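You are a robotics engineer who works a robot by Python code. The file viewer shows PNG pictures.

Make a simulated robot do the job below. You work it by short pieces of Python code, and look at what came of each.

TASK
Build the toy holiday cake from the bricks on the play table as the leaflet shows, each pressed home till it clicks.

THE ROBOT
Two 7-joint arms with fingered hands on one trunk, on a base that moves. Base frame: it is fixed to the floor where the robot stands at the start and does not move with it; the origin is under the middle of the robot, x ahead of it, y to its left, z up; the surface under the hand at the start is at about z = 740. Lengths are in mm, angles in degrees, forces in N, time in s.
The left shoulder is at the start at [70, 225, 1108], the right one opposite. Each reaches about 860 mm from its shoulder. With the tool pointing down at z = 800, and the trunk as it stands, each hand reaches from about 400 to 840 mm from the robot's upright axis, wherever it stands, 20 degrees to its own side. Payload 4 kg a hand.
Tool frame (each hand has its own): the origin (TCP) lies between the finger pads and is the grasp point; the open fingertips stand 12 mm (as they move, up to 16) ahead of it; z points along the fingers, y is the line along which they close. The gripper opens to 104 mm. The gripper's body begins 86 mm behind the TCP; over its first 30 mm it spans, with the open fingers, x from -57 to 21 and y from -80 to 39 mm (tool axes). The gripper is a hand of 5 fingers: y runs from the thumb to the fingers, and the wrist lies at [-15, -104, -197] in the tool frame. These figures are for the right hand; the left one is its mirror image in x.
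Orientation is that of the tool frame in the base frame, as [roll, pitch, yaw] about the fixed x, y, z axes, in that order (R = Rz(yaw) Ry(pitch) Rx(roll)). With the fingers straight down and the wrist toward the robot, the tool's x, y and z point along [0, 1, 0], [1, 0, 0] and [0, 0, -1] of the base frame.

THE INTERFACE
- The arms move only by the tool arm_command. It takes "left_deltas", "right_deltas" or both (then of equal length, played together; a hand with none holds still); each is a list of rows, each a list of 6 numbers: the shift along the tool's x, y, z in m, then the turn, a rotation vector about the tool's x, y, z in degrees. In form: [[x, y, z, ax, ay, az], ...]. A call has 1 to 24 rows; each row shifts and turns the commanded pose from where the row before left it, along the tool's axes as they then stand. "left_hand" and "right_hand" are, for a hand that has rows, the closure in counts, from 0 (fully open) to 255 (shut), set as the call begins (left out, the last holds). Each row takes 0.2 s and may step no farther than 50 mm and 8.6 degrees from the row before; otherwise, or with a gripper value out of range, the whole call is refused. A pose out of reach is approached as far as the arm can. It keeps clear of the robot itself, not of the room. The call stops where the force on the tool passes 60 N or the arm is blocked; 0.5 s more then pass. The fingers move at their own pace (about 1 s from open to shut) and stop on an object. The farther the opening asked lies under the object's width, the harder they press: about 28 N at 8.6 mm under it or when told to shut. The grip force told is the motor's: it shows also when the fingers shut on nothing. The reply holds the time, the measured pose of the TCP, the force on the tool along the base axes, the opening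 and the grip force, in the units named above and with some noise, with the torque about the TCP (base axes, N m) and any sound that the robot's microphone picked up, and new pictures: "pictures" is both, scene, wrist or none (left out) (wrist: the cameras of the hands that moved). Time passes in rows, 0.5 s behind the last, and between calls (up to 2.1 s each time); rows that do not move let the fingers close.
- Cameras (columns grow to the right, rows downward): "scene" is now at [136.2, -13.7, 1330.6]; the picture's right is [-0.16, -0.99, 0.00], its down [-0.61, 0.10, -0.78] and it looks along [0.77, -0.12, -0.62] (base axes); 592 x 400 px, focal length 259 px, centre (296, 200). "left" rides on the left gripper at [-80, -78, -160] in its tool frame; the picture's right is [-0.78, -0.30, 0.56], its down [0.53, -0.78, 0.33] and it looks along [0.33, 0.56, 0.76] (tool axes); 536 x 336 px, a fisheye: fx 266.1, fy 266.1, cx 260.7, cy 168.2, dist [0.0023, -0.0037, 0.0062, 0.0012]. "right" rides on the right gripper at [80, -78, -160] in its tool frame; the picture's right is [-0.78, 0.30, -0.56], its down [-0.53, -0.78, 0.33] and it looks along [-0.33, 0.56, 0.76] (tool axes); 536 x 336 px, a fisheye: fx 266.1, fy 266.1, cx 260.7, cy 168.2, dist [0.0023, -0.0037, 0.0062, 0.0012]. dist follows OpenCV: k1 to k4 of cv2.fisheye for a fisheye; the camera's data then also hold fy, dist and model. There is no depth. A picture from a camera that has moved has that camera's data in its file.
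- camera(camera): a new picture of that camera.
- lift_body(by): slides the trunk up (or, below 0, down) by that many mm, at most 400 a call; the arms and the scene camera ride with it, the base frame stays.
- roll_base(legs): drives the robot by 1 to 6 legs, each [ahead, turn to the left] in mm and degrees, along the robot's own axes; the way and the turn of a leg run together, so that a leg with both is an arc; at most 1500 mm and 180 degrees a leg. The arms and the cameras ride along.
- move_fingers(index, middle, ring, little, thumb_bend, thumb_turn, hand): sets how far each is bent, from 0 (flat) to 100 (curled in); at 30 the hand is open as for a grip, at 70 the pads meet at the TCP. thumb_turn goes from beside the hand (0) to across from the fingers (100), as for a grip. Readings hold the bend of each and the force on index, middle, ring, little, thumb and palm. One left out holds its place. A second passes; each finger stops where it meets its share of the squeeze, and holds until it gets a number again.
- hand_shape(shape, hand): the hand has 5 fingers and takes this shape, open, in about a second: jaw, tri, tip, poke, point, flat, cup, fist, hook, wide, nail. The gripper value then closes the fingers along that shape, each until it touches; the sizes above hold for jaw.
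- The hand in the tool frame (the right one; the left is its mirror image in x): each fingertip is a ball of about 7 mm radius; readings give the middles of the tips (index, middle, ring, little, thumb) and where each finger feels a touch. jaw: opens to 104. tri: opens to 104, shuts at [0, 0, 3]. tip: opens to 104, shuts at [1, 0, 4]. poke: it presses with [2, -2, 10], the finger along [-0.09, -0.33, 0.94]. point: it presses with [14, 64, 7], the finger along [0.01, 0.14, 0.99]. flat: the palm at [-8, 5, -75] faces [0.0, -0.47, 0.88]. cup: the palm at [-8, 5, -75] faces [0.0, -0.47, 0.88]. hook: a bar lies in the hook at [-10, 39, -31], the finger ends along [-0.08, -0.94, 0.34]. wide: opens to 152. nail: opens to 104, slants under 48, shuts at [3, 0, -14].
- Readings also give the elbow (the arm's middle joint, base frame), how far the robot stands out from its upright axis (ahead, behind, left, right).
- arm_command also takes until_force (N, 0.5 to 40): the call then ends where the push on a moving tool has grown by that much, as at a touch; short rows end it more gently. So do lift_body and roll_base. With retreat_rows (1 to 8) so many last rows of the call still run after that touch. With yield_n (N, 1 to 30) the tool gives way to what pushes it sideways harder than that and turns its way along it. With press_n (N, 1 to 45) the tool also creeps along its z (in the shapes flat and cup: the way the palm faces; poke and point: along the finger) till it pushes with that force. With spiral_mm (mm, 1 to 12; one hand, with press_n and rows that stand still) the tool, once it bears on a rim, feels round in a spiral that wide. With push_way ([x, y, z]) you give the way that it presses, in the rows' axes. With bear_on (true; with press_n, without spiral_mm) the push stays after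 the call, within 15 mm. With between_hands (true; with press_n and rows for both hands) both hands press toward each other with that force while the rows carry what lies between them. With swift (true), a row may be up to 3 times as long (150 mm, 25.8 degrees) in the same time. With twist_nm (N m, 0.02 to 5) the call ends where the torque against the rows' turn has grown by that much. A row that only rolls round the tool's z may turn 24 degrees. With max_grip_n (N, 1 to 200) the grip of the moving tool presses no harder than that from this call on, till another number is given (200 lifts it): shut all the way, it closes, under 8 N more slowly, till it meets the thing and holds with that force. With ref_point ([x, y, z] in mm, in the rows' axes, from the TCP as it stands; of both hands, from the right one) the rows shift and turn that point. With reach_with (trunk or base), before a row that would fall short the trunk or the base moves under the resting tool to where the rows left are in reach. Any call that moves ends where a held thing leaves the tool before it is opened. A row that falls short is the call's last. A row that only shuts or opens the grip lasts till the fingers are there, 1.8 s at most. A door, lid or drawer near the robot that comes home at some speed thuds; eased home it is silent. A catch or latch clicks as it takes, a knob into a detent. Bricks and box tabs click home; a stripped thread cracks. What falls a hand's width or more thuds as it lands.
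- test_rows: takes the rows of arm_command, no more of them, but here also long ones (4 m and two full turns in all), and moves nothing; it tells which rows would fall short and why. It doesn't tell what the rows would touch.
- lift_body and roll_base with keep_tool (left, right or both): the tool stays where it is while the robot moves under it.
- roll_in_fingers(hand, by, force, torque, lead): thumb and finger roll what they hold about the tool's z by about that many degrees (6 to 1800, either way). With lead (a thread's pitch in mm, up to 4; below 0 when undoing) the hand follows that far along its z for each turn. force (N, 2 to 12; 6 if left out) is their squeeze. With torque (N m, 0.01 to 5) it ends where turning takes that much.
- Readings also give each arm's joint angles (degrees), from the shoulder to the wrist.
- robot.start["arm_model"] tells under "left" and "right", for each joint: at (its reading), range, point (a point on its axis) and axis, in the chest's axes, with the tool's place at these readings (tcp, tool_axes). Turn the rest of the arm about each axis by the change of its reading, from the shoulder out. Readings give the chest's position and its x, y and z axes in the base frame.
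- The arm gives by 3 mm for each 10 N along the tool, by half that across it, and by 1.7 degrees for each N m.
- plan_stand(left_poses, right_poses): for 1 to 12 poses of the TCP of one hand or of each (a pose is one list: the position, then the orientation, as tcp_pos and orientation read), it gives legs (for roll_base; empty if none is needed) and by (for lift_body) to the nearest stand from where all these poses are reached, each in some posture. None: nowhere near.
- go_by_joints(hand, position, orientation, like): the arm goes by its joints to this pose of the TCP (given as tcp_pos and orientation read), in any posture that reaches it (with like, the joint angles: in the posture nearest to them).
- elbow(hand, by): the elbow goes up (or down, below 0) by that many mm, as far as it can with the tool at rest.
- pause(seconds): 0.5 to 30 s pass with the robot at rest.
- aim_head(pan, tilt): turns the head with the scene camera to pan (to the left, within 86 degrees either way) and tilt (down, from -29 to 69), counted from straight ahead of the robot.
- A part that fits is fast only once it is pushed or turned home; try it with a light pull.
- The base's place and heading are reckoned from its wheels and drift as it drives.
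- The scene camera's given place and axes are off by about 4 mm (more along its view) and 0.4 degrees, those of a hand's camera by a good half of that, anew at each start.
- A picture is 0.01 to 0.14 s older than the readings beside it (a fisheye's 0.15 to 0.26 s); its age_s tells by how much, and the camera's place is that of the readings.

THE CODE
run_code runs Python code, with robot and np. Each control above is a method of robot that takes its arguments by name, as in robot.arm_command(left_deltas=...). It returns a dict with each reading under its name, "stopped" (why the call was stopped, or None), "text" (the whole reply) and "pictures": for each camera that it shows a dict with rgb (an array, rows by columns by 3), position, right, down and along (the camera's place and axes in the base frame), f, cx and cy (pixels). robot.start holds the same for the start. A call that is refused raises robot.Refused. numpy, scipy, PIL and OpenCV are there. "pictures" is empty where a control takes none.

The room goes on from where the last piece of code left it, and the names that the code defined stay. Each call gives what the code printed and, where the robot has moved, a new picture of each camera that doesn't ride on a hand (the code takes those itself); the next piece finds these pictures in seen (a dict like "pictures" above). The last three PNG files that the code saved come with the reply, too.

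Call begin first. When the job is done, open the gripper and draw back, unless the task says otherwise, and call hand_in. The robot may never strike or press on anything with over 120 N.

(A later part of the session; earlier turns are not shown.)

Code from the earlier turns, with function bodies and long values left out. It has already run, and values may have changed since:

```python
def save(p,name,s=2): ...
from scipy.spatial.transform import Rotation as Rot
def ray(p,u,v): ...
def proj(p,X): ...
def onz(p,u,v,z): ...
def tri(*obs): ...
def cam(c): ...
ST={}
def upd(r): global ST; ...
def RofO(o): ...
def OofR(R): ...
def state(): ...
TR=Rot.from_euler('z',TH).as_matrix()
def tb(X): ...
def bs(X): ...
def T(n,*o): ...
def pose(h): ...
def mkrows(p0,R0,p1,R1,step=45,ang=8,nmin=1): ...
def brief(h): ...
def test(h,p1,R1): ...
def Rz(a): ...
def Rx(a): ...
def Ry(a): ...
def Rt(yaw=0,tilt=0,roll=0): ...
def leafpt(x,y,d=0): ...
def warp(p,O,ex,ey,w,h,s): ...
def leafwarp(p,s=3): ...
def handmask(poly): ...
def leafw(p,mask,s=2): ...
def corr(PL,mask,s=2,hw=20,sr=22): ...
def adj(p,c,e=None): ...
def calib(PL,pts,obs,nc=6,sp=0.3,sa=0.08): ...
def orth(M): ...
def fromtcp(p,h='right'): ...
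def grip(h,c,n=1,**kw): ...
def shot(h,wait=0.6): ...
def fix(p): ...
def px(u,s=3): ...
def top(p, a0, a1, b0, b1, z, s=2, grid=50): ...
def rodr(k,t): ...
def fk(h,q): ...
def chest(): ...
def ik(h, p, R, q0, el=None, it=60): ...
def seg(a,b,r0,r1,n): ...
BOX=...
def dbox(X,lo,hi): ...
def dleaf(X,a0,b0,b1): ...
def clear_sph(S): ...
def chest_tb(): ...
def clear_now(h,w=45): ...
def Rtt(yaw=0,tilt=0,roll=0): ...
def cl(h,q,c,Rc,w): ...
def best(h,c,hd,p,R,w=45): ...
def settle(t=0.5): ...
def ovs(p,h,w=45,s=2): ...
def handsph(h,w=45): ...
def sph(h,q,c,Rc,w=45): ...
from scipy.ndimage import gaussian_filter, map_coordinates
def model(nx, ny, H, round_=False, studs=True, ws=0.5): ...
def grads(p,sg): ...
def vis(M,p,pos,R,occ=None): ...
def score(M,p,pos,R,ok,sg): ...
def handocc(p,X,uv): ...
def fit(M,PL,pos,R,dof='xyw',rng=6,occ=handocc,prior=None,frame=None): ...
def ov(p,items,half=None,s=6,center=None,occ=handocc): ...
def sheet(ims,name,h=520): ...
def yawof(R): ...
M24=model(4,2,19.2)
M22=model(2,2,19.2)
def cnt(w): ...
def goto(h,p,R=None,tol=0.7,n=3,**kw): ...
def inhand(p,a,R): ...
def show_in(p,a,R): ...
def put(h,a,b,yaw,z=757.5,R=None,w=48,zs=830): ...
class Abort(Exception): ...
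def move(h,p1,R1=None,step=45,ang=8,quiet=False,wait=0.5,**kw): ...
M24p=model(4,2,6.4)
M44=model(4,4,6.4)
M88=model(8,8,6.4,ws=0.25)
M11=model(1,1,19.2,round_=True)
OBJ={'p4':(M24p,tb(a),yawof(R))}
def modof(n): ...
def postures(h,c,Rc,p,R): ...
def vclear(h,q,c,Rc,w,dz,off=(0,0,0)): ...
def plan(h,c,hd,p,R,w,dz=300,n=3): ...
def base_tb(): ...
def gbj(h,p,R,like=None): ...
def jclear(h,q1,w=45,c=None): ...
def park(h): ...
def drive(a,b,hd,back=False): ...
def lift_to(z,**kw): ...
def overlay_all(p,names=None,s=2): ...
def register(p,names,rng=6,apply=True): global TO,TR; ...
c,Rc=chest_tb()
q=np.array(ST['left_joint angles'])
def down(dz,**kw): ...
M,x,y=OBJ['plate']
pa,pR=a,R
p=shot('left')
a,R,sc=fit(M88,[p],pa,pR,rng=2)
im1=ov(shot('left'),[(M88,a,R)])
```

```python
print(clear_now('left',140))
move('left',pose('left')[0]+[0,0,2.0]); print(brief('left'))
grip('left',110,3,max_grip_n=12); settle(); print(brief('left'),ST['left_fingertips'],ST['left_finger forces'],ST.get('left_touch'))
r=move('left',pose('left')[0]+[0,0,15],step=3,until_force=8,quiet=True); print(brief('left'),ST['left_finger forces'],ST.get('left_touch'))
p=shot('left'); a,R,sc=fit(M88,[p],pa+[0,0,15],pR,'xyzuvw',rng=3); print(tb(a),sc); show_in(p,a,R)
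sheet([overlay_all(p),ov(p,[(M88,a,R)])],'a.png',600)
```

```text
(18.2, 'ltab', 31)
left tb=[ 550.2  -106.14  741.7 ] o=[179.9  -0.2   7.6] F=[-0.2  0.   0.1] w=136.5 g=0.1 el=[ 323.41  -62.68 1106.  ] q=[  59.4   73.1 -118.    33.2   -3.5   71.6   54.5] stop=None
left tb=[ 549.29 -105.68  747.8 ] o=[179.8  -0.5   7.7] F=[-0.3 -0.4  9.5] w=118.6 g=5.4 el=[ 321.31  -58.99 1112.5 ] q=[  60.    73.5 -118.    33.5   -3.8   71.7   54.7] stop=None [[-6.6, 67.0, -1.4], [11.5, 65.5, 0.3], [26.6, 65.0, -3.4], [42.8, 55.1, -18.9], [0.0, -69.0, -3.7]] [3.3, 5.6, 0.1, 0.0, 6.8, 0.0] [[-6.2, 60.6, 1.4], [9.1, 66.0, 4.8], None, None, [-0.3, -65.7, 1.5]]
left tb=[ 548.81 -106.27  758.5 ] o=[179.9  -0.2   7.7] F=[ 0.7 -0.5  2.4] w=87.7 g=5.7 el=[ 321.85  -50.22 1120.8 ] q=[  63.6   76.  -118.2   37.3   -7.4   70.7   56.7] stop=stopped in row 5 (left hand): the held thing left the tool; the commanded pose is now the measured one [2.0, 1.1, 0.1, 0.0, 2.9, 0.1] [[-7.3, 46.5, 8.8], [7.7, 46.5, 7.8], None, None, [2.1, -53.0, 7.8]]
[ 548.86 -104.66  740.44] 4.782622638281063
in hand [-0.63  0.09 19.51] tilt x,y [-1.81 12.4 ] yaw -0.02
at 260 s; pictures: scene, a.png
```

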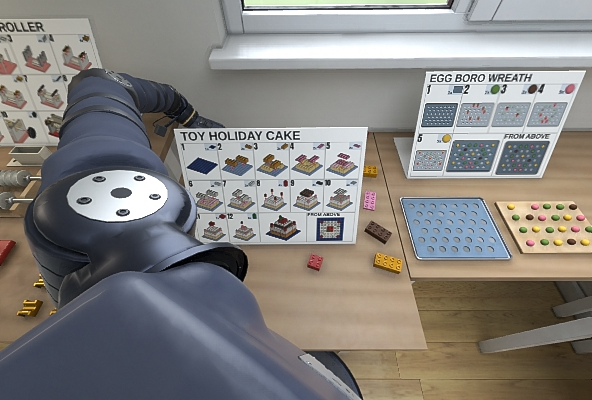

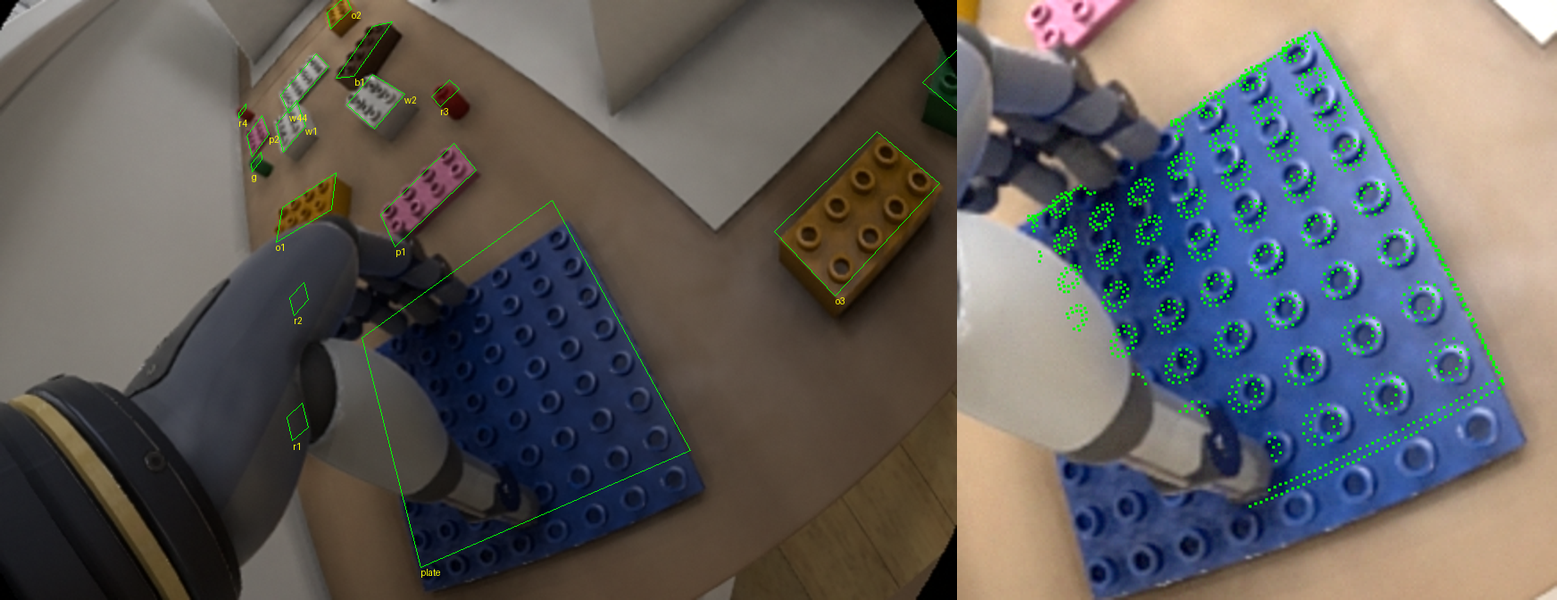

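```python
move('left',pose('left')[0]+[0,0,25],step=8)
grip('left',40,2); grip('left',28,2); print(ST['left_grip_width'],ST['left_fingertips'])
p=shot('left'); pa,pR,sc=fit(M88,[p],bs([549,-92,740]),pR,rng=7.5); print(tb(pa),yawof(pR),sc)
c,Rc=chest_tb(); q,e=ik('left',Rc.T@(tb(pa)+[0,0,2]-c),Rc.T@Rtt(yawof(pR)-90),ST['left_joint angles']); print(cl('left',q,c,Rc,140))
ov(p,[(M88,pa,pR)]).save('a.png')
```

```text
Traceback (most recent call last):
  File "code41", line 2, in <module>
    move('left',pose('left')[0]+[0,0,25],step=8)
    ~~~~^^^^^^^^^^^^^^^^^^^^^^^^^^^^^^^^^^^^^^^^
  File "code30", line 20, in move
    raise Abort(f"off {e:.1f} mm {ea:.1f} deg; {r['text'].splitlines()[-1]}; {brief(h)}")
Abort: off 17.6 mm 0.2 deg; stopped in row 4 (left hand): the held thing left the tool; the commanded pose is now the measured one; left tb=[ 548.23 -104.25  767.5 ] o=[179.9  -0.3   7.6] F=[ 0.4 -0.3 -0.2] w=87.2 g=0.2 el=[ 315.07  -45.46 1125.1 ] q=[  65.9   77.7 -117.9   39.6  -10.2   70.4   58.1] stop=stopped in row 4 (left hand): the held thing left the tool; the commanded pose is now the measured one
at 261 s; pictures: scene
```

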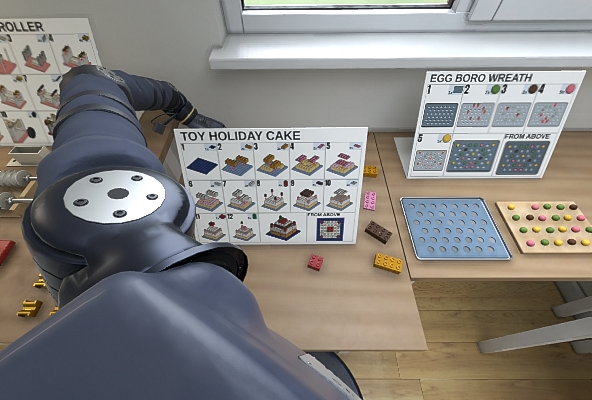

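```python
move('left',pose('left')[0]+[0,0,15],step=8)
grip('left',28,3); print(ST['left_grip_width'],ST['left_fingertips'])
p=shot('left'); pa,pR,sc=fit(M88,[p],bs([549,-92,740]),pR,rng=7.5); print(tb(pa),yawof(pR),sc)
c,Rc=chest_tb(); q,e=ik('left',Rc.T@(tb(pa)+[0,0,2]-c),Rc.T@Rtt(yawof(pR)-90),ST['left_joint angles']); print(cl('left',q,c,Rc,140))
ov(p,[(M88,pa,pR)]).save('a.png')
```

```text
135.1 [[-5.9, 73.5, -6.7], [10.3, 74.4, -5.7], [27.3, 76.4, -10.2], [42.8, 68.6, -27.8], [0.5, -75.2, -6.4]]
[548.82 -92.45 740.  ] -9.907036677741575 6.876473080011702
(10.0, 'ltab', 27)
at 265 s; pictures: scene, a.png
```

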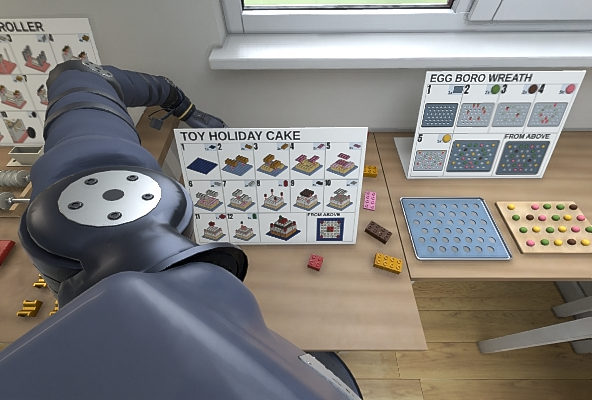

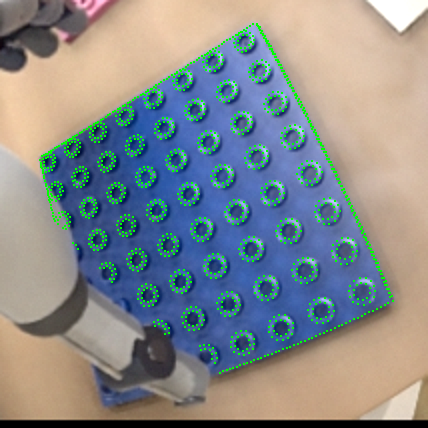

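```python
Rg=Rt(yawof(pR)-90)
goto('left',pa+[0,0,16],Rg,tol=0.8,step=10)
move('left',pose('left')[0]-[0,0,20],step=2,until_force=3,quiet=True); print(brief('left'),ST['left_finger forces'],ST.get('left_touch'))
def fb(h): print(brief(h).split(' el=')[0],'\n   ',ST[h+'_fingertips'],ST[h+'_finger forces'],ST.get(h+'_touch'))
for cn in (38,46):
    grip('left',cn,3,max_grip_n=12); settle(); fb('left')
```

```text
left tb=[549.24 -92.6  740.5 ] o=[179.8   0.1   5.6] F=[-0.5  0.   1.3] w=134.4 g=0.1 el=[ 324.28  -71.63 1091.1 ] q=[  54.4   70.1 -115.5   25.    -1.9   77.6   51.8] stop=stopped in row 10 (left hand): the force on the tool changed by as much as was asked; the commanded pose now lies on the row's line, as far along as the tool got [0.1, 1.4, 0.1, 0.0, 0.1, 0.0] [None, [9.7, 78.9, 1.0], None, None, None]
left tb=[548.45 -91.35 742.7 ] o=[179.6   0.    5.5] F=[0.  0.9 4.7] w=128.6 g=1.3 
    [[-6.4, 70.0, -4.4], [11.1, 71.9, -4.3], [26.7, 70.5, -6.2], [43.0, 63.7, -24.6], [0.6, -71.3, -5.5]] [0.7, 3.4, 0.1, 0.0, 0.9, 0.0] [[-6.0, 63.5, -3.4], [8.8, 74.7, 2.2], None, None, [-0.3, -65.6, -1.9]]
left tb=[548.54 -93.65 744.4 ] o=[179.5  -0.1   5.4] F=[-0.6 -0.1  4.8] w=126.0 g=4.1 
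    [[-6.4, 70.0, -4.4], [11.2, 70.8, -3.1], [27.5, 69.5, -5.5], [42.7, 61.5, -22.7], [0.3, -68.8, -3.8]] [2.4, 3.8, 1.3, 0.0, 4.8, 0.1] [[-6.1, 65.3, -2.2], [8.9, 73.2, 3.0], [27.8, 65.1, -1.8], None, [-0.2, -64.1, -2.0]]
at 274 s; pictures: scene
```

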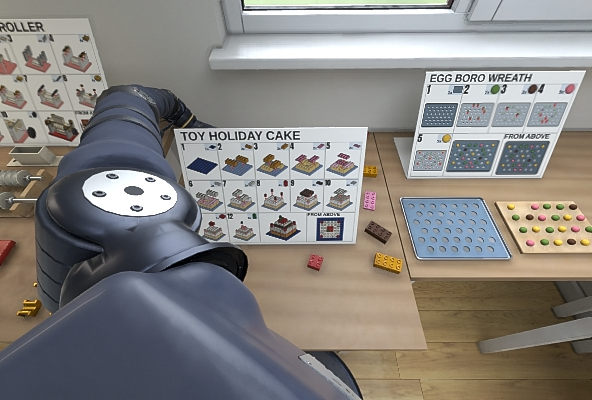

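```python
def rel(h,d,n=1,**kw):
    # shift by d (base axes) from the commanded pose, in n rows
    R=pose(h)[1]; row=[float(x) for x in R.T@np.array(d,float)/1000/n]+[0,0,0]
    r=upd(robot.arm_command(**{h+'_deltas':[row]*n},**kw))
    snd=[l for l in r['text'].split('\n') if any(k in l.lower() for k in ('sound','heard','click','thud'))]
    if snd: print('SOUND',snd)
    if r['stopped']: print('STOP',r['stopped'][:110])
    return r
rel('left',[0,0,-2],2); fb('left')
rel('left',[0,0,14],10); settle(); fb('left')
p=shot('left'); a,R,sc=fit(M88,[p],pa+[0,0,8],pR,'xyzuvw',rng=3); print(tb(a),sc); show_in(p,a,R)
ov(p,[(M88,a,R)]).save('a.png')
```

```text
left tb=[548.4  -93.41 744.  ] o=[179.4  -0.1   5.6] F=[ 0.5 -0.3  9.7] w=126.3 g=5.1 
    [[-6.4, 70.0, -4.4], [11.2, 70.0, -4.0], [27.0, 69.4, -4.7], [42.7, 61.5, -22.7], [0.3, -68.8, -3.8]] [3.1, 5.1, 1.8, 0.1, 7.2, 0.1] [[-6.1, 64.9, -2.6], [8.1, 73.3, 3.5], [26.7, 65.1, -3.1], None, [1.0, -65.1, -2.4]]
STOP stopped in row 9 (left hand): the held thing left the tool; the commanded pose is now the measured one
left tb=[549.09 -93.18 750.2 ] o=[179.9  -0.2   5.5] F=[-0.3  0.   0.4] w=124.1 g=0.2 
    [[-5.5, 69.5, -4.4], [10.7, 69.8, -1.4], [28.4, 69.8, -6.8], [43.1, 67.2, -25.4], [0.6, -71.7, -3.9]] [0.1, 0.0, 0.1, 0.0, 0.0, 0.1] None
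[549.95 -92.95 739.46] 6.241344050242519
in hand [ 0.61 -0.28 10.32] tilt x,y [ 0.08 -1.95] yaw -0.02
at 278 s; pictures: scene, a.png
```

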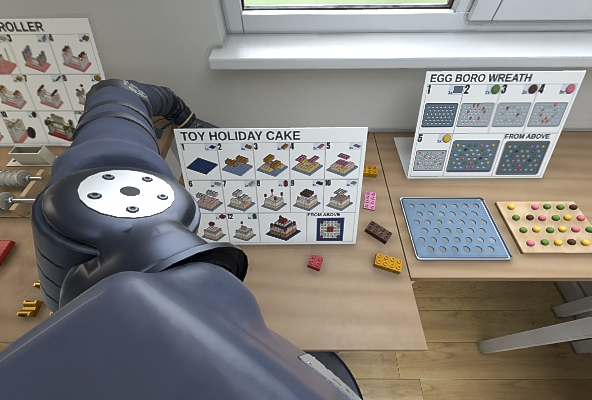

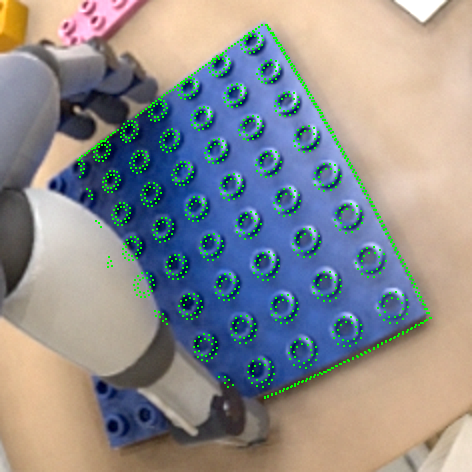

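```python
move('left',pose('left')[0]+[0,0,12],step=8)
grip('left',28,3)
p=shot('left'); pa,pR,sc=fit(M88,[p],pa,pR,rng=3); print(tb(pa),yawof(pR),sc)
Rg=Rt(yawof(pR)-90,0,0)
goto('left',pa+[0,0,14],Rg,tol=0.8,step=10)
move('left',pose('left')[0]-[0,0,18],step=2,until_force=3,quiet=True); fb('left')
grip('left',44,3,max_grip_n=25); fb('left')
grip('left',58,3); settle(); fb('left')
rel('left',[0,0,18],12); settle(); fb('left')
p=shot('left'); a,R,sc=fit(M88,[p],pa+[0,0,4],pR,'xyzuvw',rng=3); print(tb(a),sc); show_in(p,a,R)
ov(p,[(M88,a,R)]).save('a.png')
```

```text
[549.5  -93.66 740.  ] -9.694278201002893 6.98140421105627
left tb=[549.98 -93.32 740.7 ] o=[-179.9    0.3    5.4] F=[ 0.1 -0.6  1.4] w=135.5 g=0.2 
    [[-5.1, 73.8, -6.8], [11.9, 75.8, -5.8], [28.0, 74.4, -9.9], [42.6, 69.2, -28.7], [0.1, -75.1, -7.4]] [0.1, 1.8, 0.0, 0.0, 0.1, 0.0] [None, [11.7, 78.5, 0.9], None, None, None]
left tb=[549.81 -92.44 743.1 ] o=[180.    0.2   5.4] F=[0.5 0.  4.7] w=127.1 g=9.7 
    [[-6.8, 70.3, -4.2], [10.7, 71.2, -3.8], [28.4, 69.8, -6.3], [43.2, 63.9, -23.8], [0.0, -67.7, -2.8]] [5.3, 5.2, 1.8, 0.1, 9.8, 0.0] [[-6.2, 64.7, -2.7], [10.1, 72.1, 2.4], [27.3, 65.4, -3.0], None, [-0.2, -62.2, -2.6]]
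left tb=[549.79 -92.13 743.6 ] o=[179.8   0.2   5.5] F=[-0.4  0.2  6.6] w=126.6 g=24.9 
    [[-6.2, 69.4, -5.0], [10.3, 70.2, -3.9], [28.0, 69.7, -5.8], [42.4, 62.2, -22.6], [0.5, -66.3, -2.7]] [10.9, 5.5, 2.9, 0.1, 19.8, 0.0] [[-6.6, 64.9, -1.7], [11.1, 68.2, -0.6], [27.8, 65.2, -2.8], None, [-0.2, -63.4, -1.7]]
left tb=[549.47 -93.29 758.2 ] o=[-179.8    0.4    5.6] F=[-0.1  0.8  0.6] w=116.6 g=0.1 
    [[-5.8, 64.8, -0.1], [11.2, 66.6, -0.7], [27.5, 65.7, -4.1], [42.9, 62.8, -22.9], [0.2, -66.2, -2.2]] [0.0, 0.0, 0.1, 0.1, 0.1, 0.1] None
[ 546.62 -101.38  735.04] 6.396691052854984
in hand [-1.66  9.29 22.9 ] tilt x,y [-1.11 -3.23] yaw 1.11
at 295 s; pictures: scene, a.png
```

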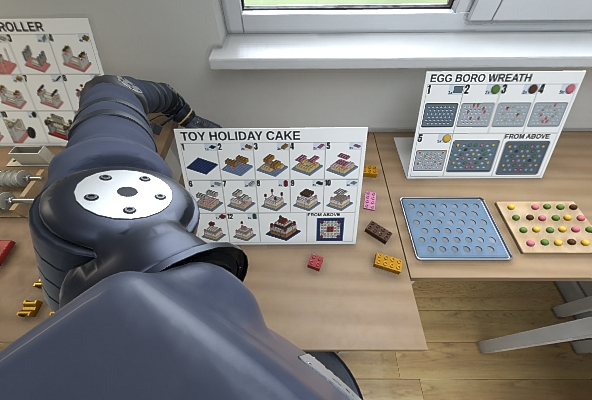

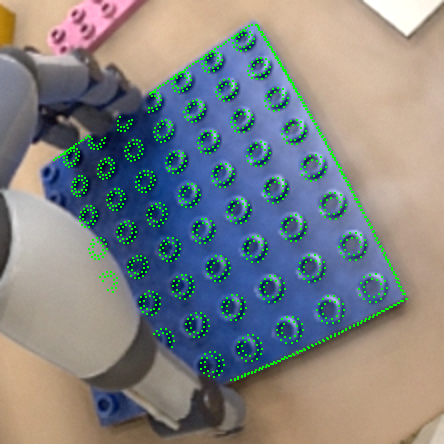

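```python
move('left',pose('left')[0]+[0,0,25],step=10)
p=shot('left'); pa,pR,sc=fit(M88,[p],pa,pR,rng=6); print(tb(pa),yawof(pR),sc); OBJ['plate']=(M88,tb(pa),yawof(pR))
grip('left',120,2); upd(robot.hand_shape(shape='tri',hand='left')); grip('left',cnt(46),2)
down(-130); Q1=shot('left'); 
move('left',bs([470,-60,930]),Rt(-90)); Q2=shot('left'); print(brief('left'),clear_now('left'))
c,Rc=chest_tb()
for tilt in (0,4,8):
    q,e=ik('left',Rc.T@(np.array([389.5,-56,758])-c+[0,0,130]),Rc.T@Rtt(-90.7,tilt),ST['left_joint angles']); print(tilt,q.round(),e,cl('left',q,c-[0,0,130],Rc,44))
sheet([overlay_all(Q1)],'a.png',672);sheet([overlay_all(Q2)],'b.png',672)
```

```text
Traceback (most recent call last):
  File "code46", line 2, in <module>
    move('left',pose('left')[0]+[0,0,25],step=10)
    ~~~~^^^^^^^^^^^^^^^^^^^^^^^^^^^^^^^^^^^^^^^^^
  File "code30", line 20, in move
    raise Abort(f"off {e:.1f} mm {ea:.1f} deg; {r['text'].splitlines()[-1]}; {brief(h)}")
Abort: off 25.2 mm 0.0 deg; stopped in row 2 (left hand): the held thing left the tool; the commanded pose is now the measured one; left tb=[549.57 -93.31 757.9 ] o=[-179.8    0.4    5.6] F=[-0.2  0.1  0.7] w=116.6 g=0.0 el=[ 319.75  -60.53 1111.7 ] q=[  59.2   73.6 -115.    30.5   -7.5   76.1   54.5] stop=stopped in row 2 (left hand): the held thing left the tool; the commanded pose is now the measured one
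at 296 s; pictures: scene
```

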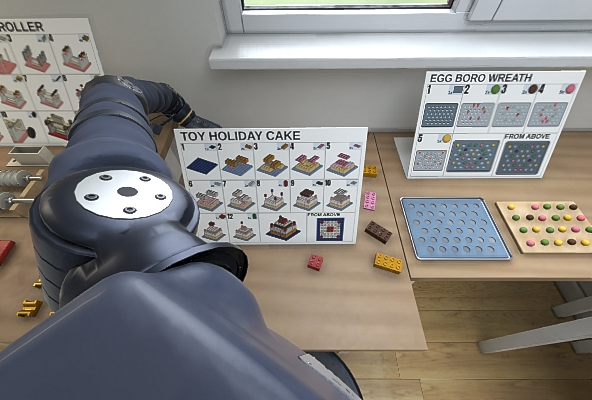

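```python
move('left',pose('left')[0]+[0,0,25],step=10)
p=shot('left'); pa,pR,sc=fit(M88,[p],pa,pR,rng=6); print(tb(pa),yawof(pR),sc); OBJ['plate']=(M88,tb(pa),yawof(pR))
grip('left',120,2); upd(robot.hand_shape(shape='tri',hand='left')); grip('left',cnt(46),2)
down(-130); Q1=shot('left'); 
move('left',bs([470,-60,930]),Rt(-90)); Q2=shot('left'); print(brief('left'),clear_now('left'))
c,Rc=chest_tb()
for tilt in (0,4,8):
    q,e=ik('left',Rc.T@(np.array([389.5,-56,758])-c+[0,0,130]),Rc.T@Rtt(-90.7,tilt),ST['left_joint angles']); print(tilt,q.round(),e,cl('left',q,c-[0,0,130],Rc,44))
sheet([overlay_all(Q1)],'a.png',672);sheet([overlay_all(Q2)],'b.png',672)
```

```text
[545.22 -99.9  740.  ] -10.87728801583641 6.595754205536733
left tb=[471.   -59.93 930.9 ] o=[179.9  -0.1  15.3] F=[ 0.3 -0.1  0.4] w=45.8 g=0.1 el=[ 233.63   45.85 1310.3 ] q=[  71.4  101.2 -113.8   69.8  -23.9   58.5   68.2] stop=None (49.3, 'lleaf', 32)
0 [  71.  108. -124.   84.  -19.   47.   59.] 1.7470917595107025e-06 (-10.4, 'ltab', 26)
4 [  69.  108. -120.   87.  -26.   44.   66.] 1.9081132681788627e-06 (-1.5, 'ltab', 26)
8 [  66.  108. -117.   89.  -33.   41.   72.] 2.7620342892027117e-06 (4.4, 'foot', 6)
at 308 s; pictures: scene, a.png, b.png
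```

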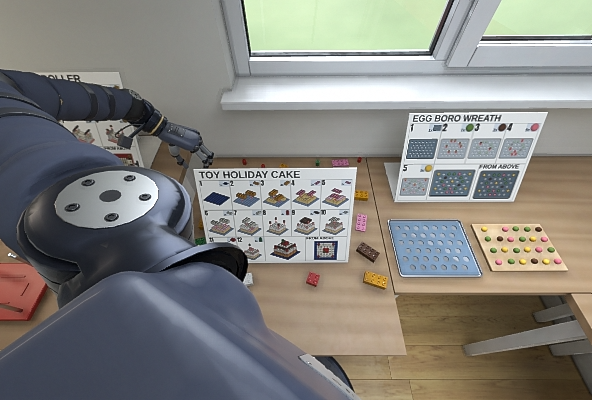

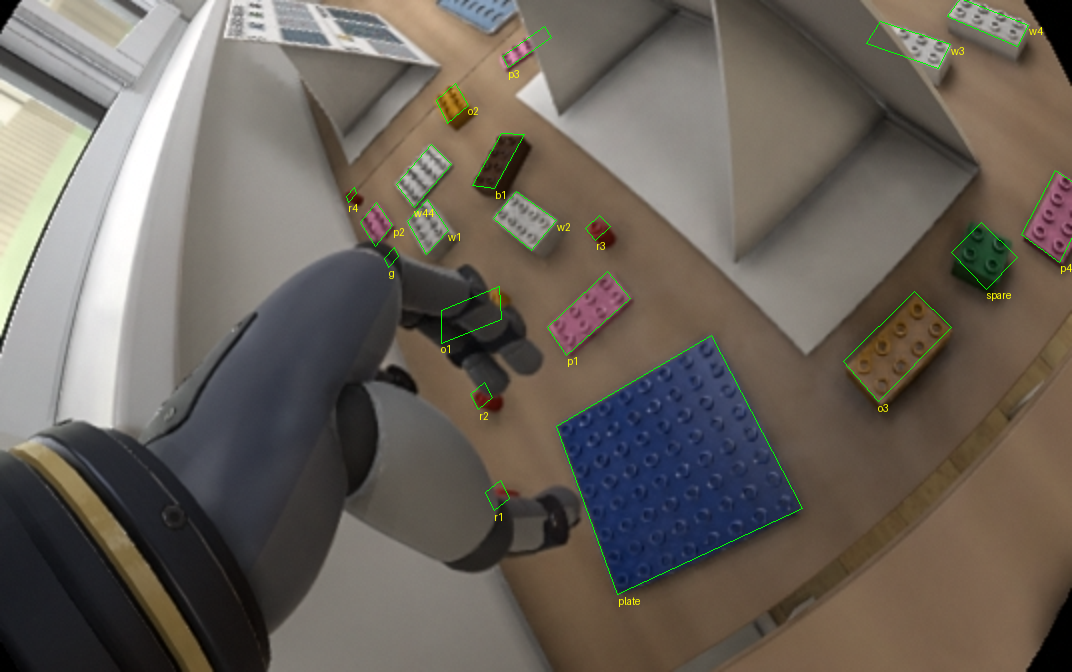

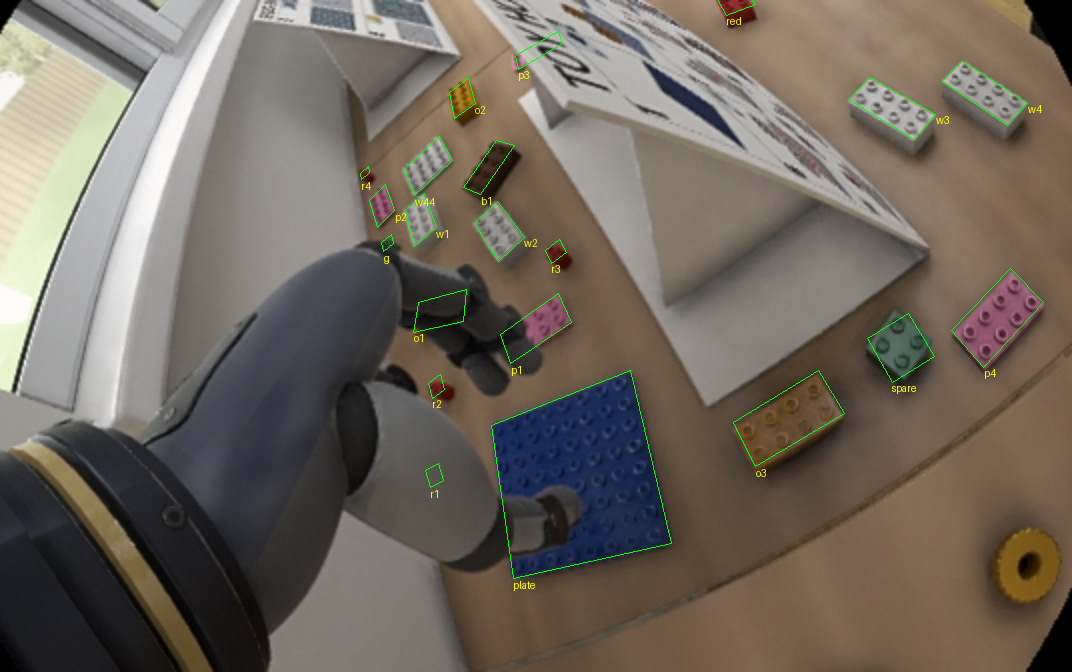

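```python
for n,u,v in [('foot corner',(806,354),(708,405)),('gusset foot',(736,262),(669,305)),('leaf BL',(979,165),(929,250))]:
    x,e=tri((Q1,px(u[0],2),px(u[1],2)),(Q2,px(v[0],2),px(v[1],2))); print(n,tb(x),e)
# plane of sight through the left table's top edge in each view
def edge_scan(p,z,bs_,a0,a1):
    out=[]
    for b in bs_:
        X=np.array([bs([a,b,z]) for a in np.linspace(a0,a1,40)]); uv=proj(p,X)
        g=np.asarray(p['rgb']).astype(float).mean(2); out.append(map_coordinates(g,[uv[:,1],uv[:,0]],order=1).mean())
    return np.array(out)
for z in (845,850,855,860,865):
    bb=np.arange(0,30,0.25); r=[]
    for p in (Q1,Q2):
        s=edge_scan(p,z,bb,400,520); d=np.diff(s); r.append(bb[np.argmax(d)]+0.125)
    print(z,r)
sheet([top(Q1,350,600,-40,60,858,4,10),top(Q2,350,600,-40,60,858,4,10)],'a.png',800)
```

```text
foot corner [432.21 -97.53 743.45] [0.2, 0.2]
gusset foot [ 421.7  -181.87  740.96] [0.1, 0.1]
leaf BL [242.93 -99.29 747.59] [0.1, 0.1]
845 [np.float64(19.875), np.float64(17.125)]
850 [np.float64(19.375), np.float64(17.125)]
855 [np.float64(19.125), np.float64(17.125)]
860 [np.float64(18.625), np.float64(17.125)]
865 [np.float64(18.125), np.float64(17.375)]
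at 308 s; pictures: a.png
```

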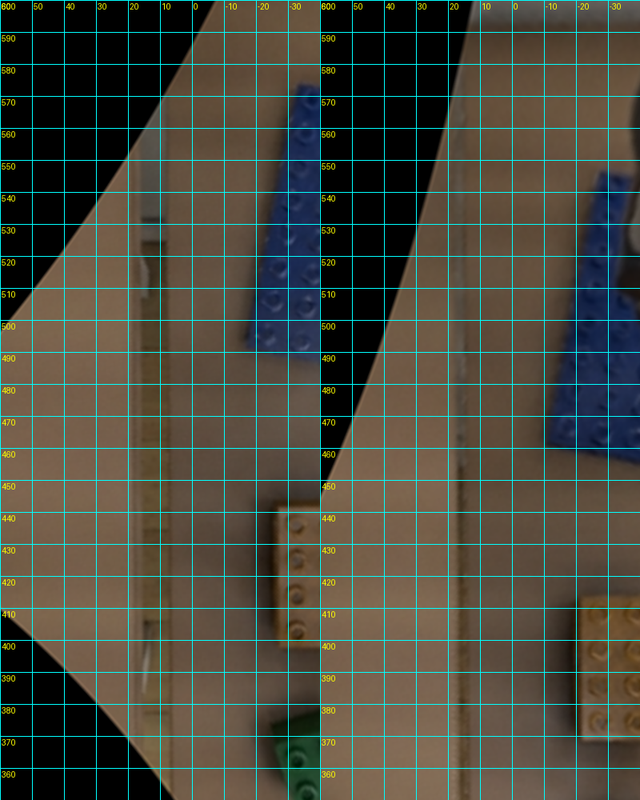

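```python
BOX['ltab']=([-8,16,825],[700,1500,866]); BOX['foot']=([240,-520,730],[435,-97,744])
def pclear(h,p1,R1,w=45):
    c,Rc=chest_tb(); p0,R0=pose(h); p0=tb(p0); R0=TR.T@R0; p1=tb(p1); R1=TR.T@R1
    q=np.array(ST[h+'_joint angles']); wv=Rot.from_matrix(R0.T@R1).as_rotvec()
    n=int(max(2,np.linalg.norm(p1-p0)/15,np.degrees(np.linalg.norm(wv))/6)); out=[]
    for t in np.linspace(0,1,n+1)[1:]:
        q,e=ik(h,Rc.T@(p0+(p1-p0)*t-c),Rc.T@R0@Rot.from_rotvec(wv*t).as_matrix(),q,it=20); out.append(cl(h,q,c,Rc,w)+(round(e,1),))
    return min(out),max(o[3] for o in out)
def smove(h,p1,R1=None,w=45,mn=4,seglen=70,**kw):
    # guarded move in segments, with a clearance check before each
    if R1 is None: R1=pose(h)[1]
    p0,R0=pose(h); wv=Rot.from_matrix(R0.T@R1).as_rotvec(); n=int(max(1,np.ceil(np.linalg.norm(p1-p0)/seglen),np.ceil(np.degrees(np.linalg.norm(wv))/30)))
    for t in np.linspace(0,1,n+1)[1:]:
        pt=p0+(p1-p0)*t; Rr=R0@Rot.from_rotvec(wv*t).as_matrix()
        cc,e=pclear(h,pt,Rr,w)
        if cc[0]<mn: raise Abort(f'clearance {cc} at {tb(pt)}')
        move(h,pt,Rr,**kw)
    return cc
def cnow(h,w=45): return cl(h,ST[h+'_joint angles'],*chest_tb(),w)
o3=fit(M24,[Q1,Q2],bs(OBJ['o3'][1]),TR@Rz(OBJ['o3'][2])); print(tb(o3[0]),yawof(o3[1]))
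Rg=Rt(yawof(o3[1])-90,6)
smove('left',bs([465,-58,930]),Rg)
c,Rc=chest_tb(); print(vclear('left',ST['left_joint angles'],c-[0,0,135],Rc,45,135))
down(135); print(brief('left'),cnow('left'))
print(smove('left',o3[0]+[0,0,50],Rg,step=20)); print(brief('left'),cnow('left'))
p=shot('left'); o3=fit(M24,[p],*o3[:2],rng=3); print(tb(o3[0]),yawof(o3[1]))
sheet([overlay_all(p),ov(p,[(M24,*o3[:2])])],'a.png',600)
```

```text
[390.78 -54.82 740.  ] 0.7563221566212286
(20.0, 'ltab', 12)
left tb=[464.63 -58.6  794.5 ] o=[-173.9    0.    16.1] F=[ 0.3 -0.2 -0.1] w=45.8 g=0.0 el=[ 229.07   49.27 1182.9 ] q=[  67.5  102.9 -108.1   75.8  -33.7   53.6   77.2] stop=None (20.1, 'ltab', 12)
(16.1, 'ltab', 12, np.float64(0.0))
left tb=[391.36 -55.4  790.7 ] o=[-173.8    0.    16. ] F=[ 0.2 -0.3 -0.7] w=45.8 g=0.1 el=[ 179.28   72.27 1208.6 ] q=[  64.3  113.  -110.4   91.9  -34.5   45.3   75.8] stop=None (14.7, 'ltab', 12)
[391.31 -55.08 740.  ] 0.11415068236374076
at 315 s; pictures: scene, a.png
```

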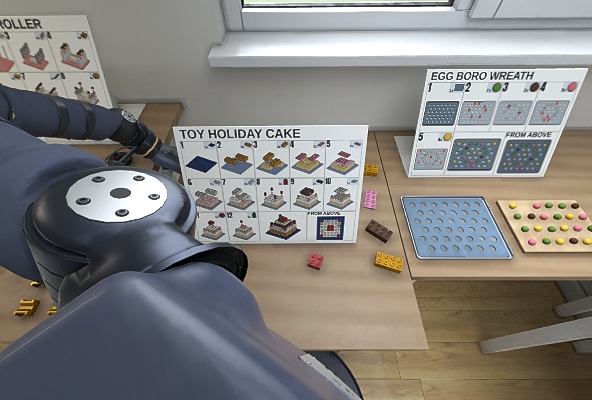

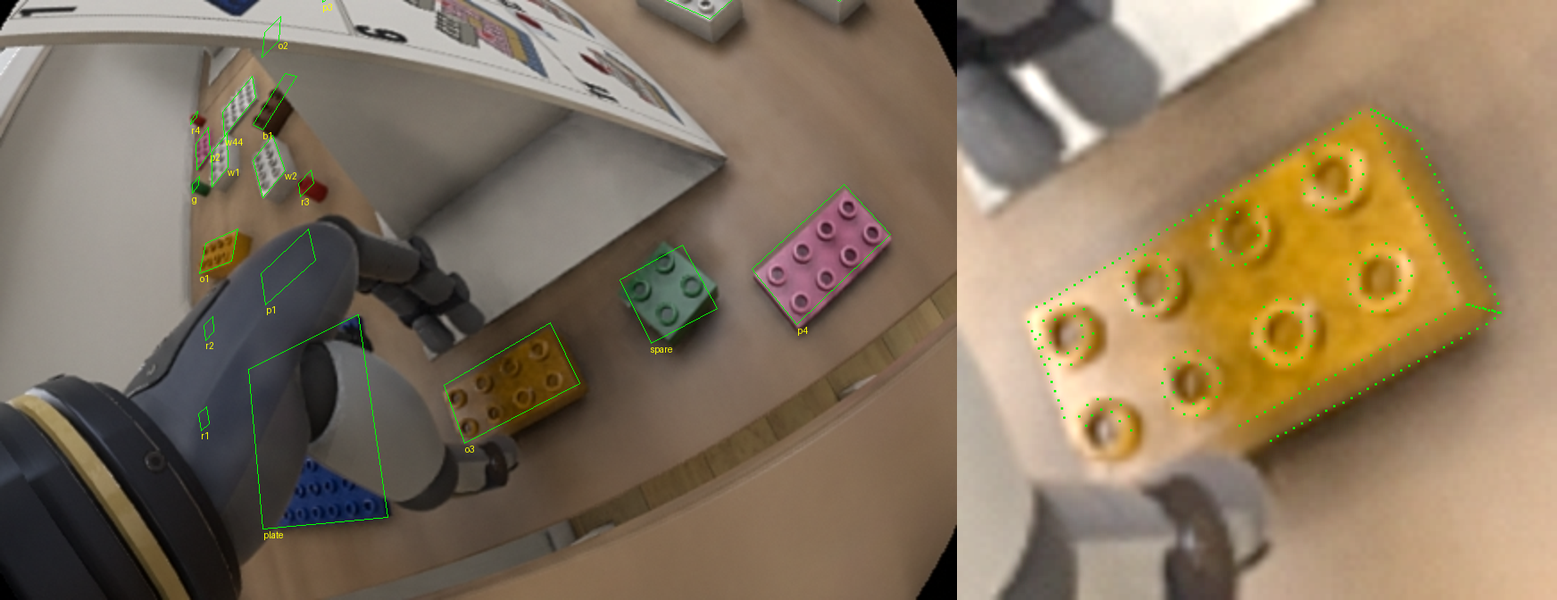

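```python
Rg=Rt(yawof(o3[1])-90,6)
print(pclear('left',o3[0]+[0,0,16.5],Rg))
goto('left',o3[0]+[0,0,16.5],Rg,step=6,until_force=4,tol=0.8); fb('left')
p=shot('left'); o3=fit(M24,[p],*o3[:2],rng=2); show_in(p,*o3[:2])
grip('left',255,2,max_grip_n=15); settle(); fb('left')
p1=shot('left'); g1=fit(M24,[p1],*o3[:2],rng=2); show_in(p1,*g1[:2])
move('left',pose('left')[0]+[0,0,35],step=7); fb('left')
p2=shot('left'); t,Rh=inhand(p1,*g1[:2]); g2=fit(M24,[p2],p2['pt']+p2['Rt']@t,p2['Rt']@Rh,'xyuvw',rng=2); show_in(p2,*g2[:2])
sheet([ov(p1,[(M24,*g1[:2])]),ov(p2,[(M24,*g2[:2])])],'a.png')
```

```text
((4.8, 'ltab', 26, np.float64(0.0)), np.float64(0.0))
left tb=[390.99 -54.47 756.7 ] o=[-173.9    0.1   15.7] F=[ 1.2 -0.5 -0.1] w=45.8 g=0.0 
    [[-9.0, 29.9, 4.0], [9.1, 30.2, 3.6], [25.8, -7.2, -55.2], [36.9, -8.5, -61.9], [0.1, -29.2, 3.4]] [0.1, 0.0, 0.0, 0.1, 0.1, 0.0] None
in hand [-0.1   2.65 16.76] tilt x,y [-0.08 -6.11] yaw -0.18
left tb=[392.19 -56.15 756.6 ] o=[-174.     0.1   15.6] F=[ 0.6 -0.2  1.2] w=25.7 g=15.1 
    [[-8.1, 19.6, 4.0], [9.1, 20.3, 4.1], [25.3, -7.3, -62.2], [36.3, -7.2, -68.0], [0.4, -21.8, 2.1]] [7.7, 6.2, 0.1, 0.0, 13.9, 0.1] [[-8.5, 15.4, 5.4], [9.6, 15.2, 4.0], None, None, [0.1, -17.5, 3.4]]
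in hand [ 0.58  1.   16.98] tilt x,y [-0.09 -6.05] yaw 1.25
left tb=[389.86 -55.19 792.5 ] o=[-173.9    0.    15.6] F=[-0.6 -1.   0. ] w=25.7 g=14.9 
    [[-8.1, 19.6, 4.0], [8.9, 20.1, 3.4], [25.2, -5.8, -65.6], [37.2, -6.0, -69.3], [1.2, -22.2, 2.6]] [7.4, 6.5, 0.0, 0.0, 14.0, 0.0] [[-8.0, 14.7, 4.9], [9.1, 14.4, 4.0], None, None, [1.1, -17.5, 2.4]]
in hand [ 1.49  0.56 17.02] tilt x,y [-1.91 -4.71] yaw 2.09
at 323 s; pictures: scene, a.png
```

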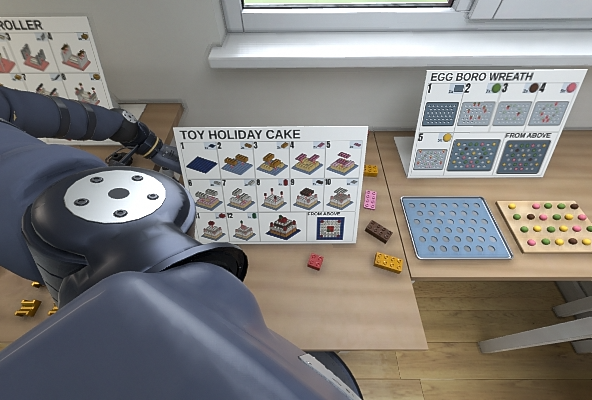

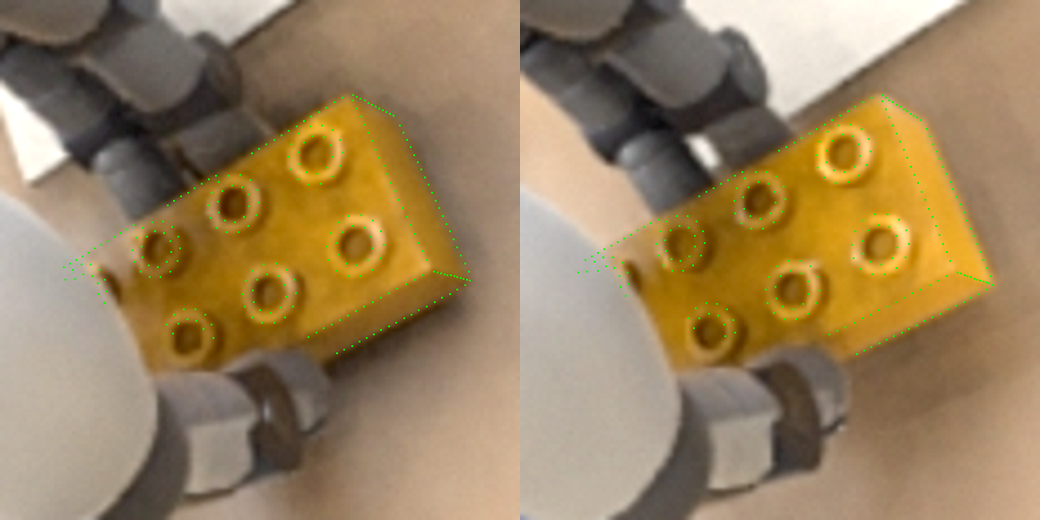

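```python
def boxocc(cpos,X,pos,R,M,shr=0.4):
    o=R.T@(cpos-pos); D=(X-cpos)@R; D[np.abs(D)<1e-9]=1e-9
    lo=np.array([-M['nx']*8+shr,-M['ny']*8+shr,shr]); hi=np.array([M['nx']*8-shr,M['ny']*8-shr,M['H']-shr+(4.5 if shr<0 else 0)])
    t1=(lo-o)/D; t2=(hi-o)/D; tn=np.minimum(t1,t2).max(1); tf=np.maximum(t1,t2).min(1)
    return (tn<tf)&(tn<0.998)&(tf>0)
H0=6.4
SLOT={'plate':(M88,0,0,0,0),'oA':(M24,-16,-32,6.4,0),'oB':(M24,16,32,6.4,0),'oC':(M24,32,-16,6.4,90),'oD':(M24,-32,16,6.4,90),
'pD':(M24p,-32,-16,25.6,90),'pC':(M24p,32,16,25.6,90),'pA':(M24p,16,-32,25.6,0),'pB':(M24p,-16,32,25.6,0),
'wA':(M24,-16,-32,32,0),'wB':(M24,16,32,32,0),'wC':(M24,32,-16,32,90),'wD':(M24,-32,16,32,90),
'r00':(M11,-40,-40,51.2,0),'r10':(M11,40,-40,51.2,0),'r01':(M11,-40,40,51.2,0),'r11':(M11,40,40,51.2,0),
'bA':(M24,0,-16,51.2,0),'bB':(M24,0,16,51.2,0),'w44':(M44,0,0,70.4,0),'red':(M22,0,0,76.8,0),'g':(M11,-8,-8,96,0)}
DONE=['plate']
def slotpose(n,C):
    M,x,y,z,w=SLOT[n]; return C[0]+C[1]@np.array([x,y,z]),C[1]@Rz(w)
def cakemodel():
    out={k:[] for k in ('P','T','N1','N2','W')}
    for n in DONE:
        M,x,y,z,w=SLOT[n]; R=Rz(w)
        out['P'].append(M['P']@R.T+[x,y,z]); out['W'].append(M['W'])
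        for k in ('T','N1','N2'): out[k].append(M[k]@R.T)
    out={k:np.concatenate(v) for k,v in out.items()}; out.update(nx=8,ny=8,H=6.4); return out
def cakeocc(C,held=None):
    def occ(p,X,uv):
        o=handocc(p,X,uv)
        for n in DONE: o|=boxocc(p['position'],X,*slotpose(n,C),SLOT[n][0])
        if held is not None: o|=boxocc(p['position'],X,held[1],held[2],held[0],-1.5)
        return o
    return occ
def fitcake(PL,C,held=None,rng=2,dof='xyw'):
    M=cakemodel()
    # occlusion is judged with the first guess, then once more with the result
    def mkocc(C):
        oc=cakeocc(C,held); X0=M['P']@C[1].T+C[0]; cache={id(p):oc(p,X0,None) for p in PL}
        return lambda p,X,uv: cache[id(p)]
    a,R,sc=fit(M,PL,C[0],C[1],dof,rng=rng,occ=mkocc(C))
    if np.linalg.norm(a-C[0])>1.5: a,R,sc=fit(M,PL,a,R,dof,rng=0,occ=mkocc((a,R)))
    return a,R,sc
def ovc(p,C,held=None,half=None,s=4):
    Mc=cakemodel(); oc=cakeocc(C,held)
    items=[(Mc,C[0],C[1])]+([held] if held is not None else [])
    def occ(p,X,uv): return oc(p,X,uv) if len(X)==len(Mc['P']) else handocc(p,X,uv)
    if half: return ov(p,items,half=half,s=s,center=proj(p,held[1]+[0,0,5]) if held is not None else None,occ=occ)
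    return ov(p,items,occ=occ)
CAKE=(pa,pR)
HELD=dict(h='left',M=M24,t=(inhand(p1,*g1[:2])[0]+inhand(p2,*g2[:2])[0])/2,R=inhand(p1,*g1[:2])[1])
def sym(Rb,Rs,M):
    # the slot orientation equivalent to Rs that is nearest to Rb
    ks=(0,180) if M['nx']!=M['ny'] else (0,90,180,270)
    if M['nx']==1: return Rz(np.degrees(np.arctan2(Rb[1,0],Rb[0,0])))
    return max((Rs@Rz(k) for k in ks),key=lambda R:np.trace(R.T@Rb))
def toolfor(n,dz,Rnow=None):
    ps,Rs=slotpose(n,CAKE); R0=pose(HELD['h'])[1] if Rnow is None else Rnow
    Rs=sym(R0@HELD['R'],Rs,HELD['M']); Rtool=Rs@HELD['R'].T
    return ps+[0,0,dz]-Rtool@HELD['t'],Rtool
def measure(n,dof='xyw',show=True,rng=2):
    global CAKE
    h=HELD['h']; p=shot(h); M=HELD['M']
    b=fit(M,[p],p['pt']+p['Rt']@HELD['t'],p['Rt']@HELD['R'],dof if M['nx']>1 else 'xy',rng=1.5)
    held=(M,b[0],b[1]); c=fitcake([p],CAKE,held,rng); CAKE=c[:2]
    ps,Rs=slotpose(n,CAKE); Rs=sym(b[1],Rs,M)
    d=ps-b[0]; w=Rot.from_matrix(Rs@b[1].T).as_rotvec(degrees=True)
    print(f'{n}: to go (tb) {TR.T@d} turn {TR.T@w} sc {b[2]:.1f} {c[2]:.1f} cake {tb(c[0])[:2]} {yawof(c[1]):.1f} F {np.array(ST[h+"_wrist_force"])}')
    return dict(p=p,d=d,w=w,held=held,im=ovc(p,CAKE,held,half=85,s=4) if show else None)
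smove('left',bs([460,-70,800]),Rg,step=20)
pt,Rr=toolfor('oA',35); print(smove('left',pt,Rr,step=20))
pt,Rr=toolfor('oA',9); move('left',pt,Rr,step=8); print(brief('left'),cnow('left'))
m=measure('oA'); m2=measure('oA','xyuvw'); sheet([m['im'],m2['im']],'a.png',680)
```

```text
(44.6, 'leaf', 33, np.float64(0.0))
left tb=[ 523.  -127.4  771.3] o=[-173.7    0.     5.9] F=[-0.2 -0.2 -0.8] w=26.0 g=15.1 el=[ 293.8   -13.39 1148.2 ] q=[  65.    86.3 -104.3   61.   -33.4   59.3   73.1] stop=None (54.6, 'leaf', 37)
oA: to go (tb) [ 0.91 -2.08 -8.43] turn [-0.13  0.12  1.27] sc 7.7 6.6 cake [545.93 -99.98] -11.0 F [ 0.2  0.  -0.1]
oA: to go (tb) [ 0.67 -2.52 -8.43] turn [-1.51  0.8   1.11] sc 7.6 6.5 cake [ 545.93 -100.01] -11.0 F [0.6 0.8 0.1]
at 332 s; pictures: scene, a.png
```

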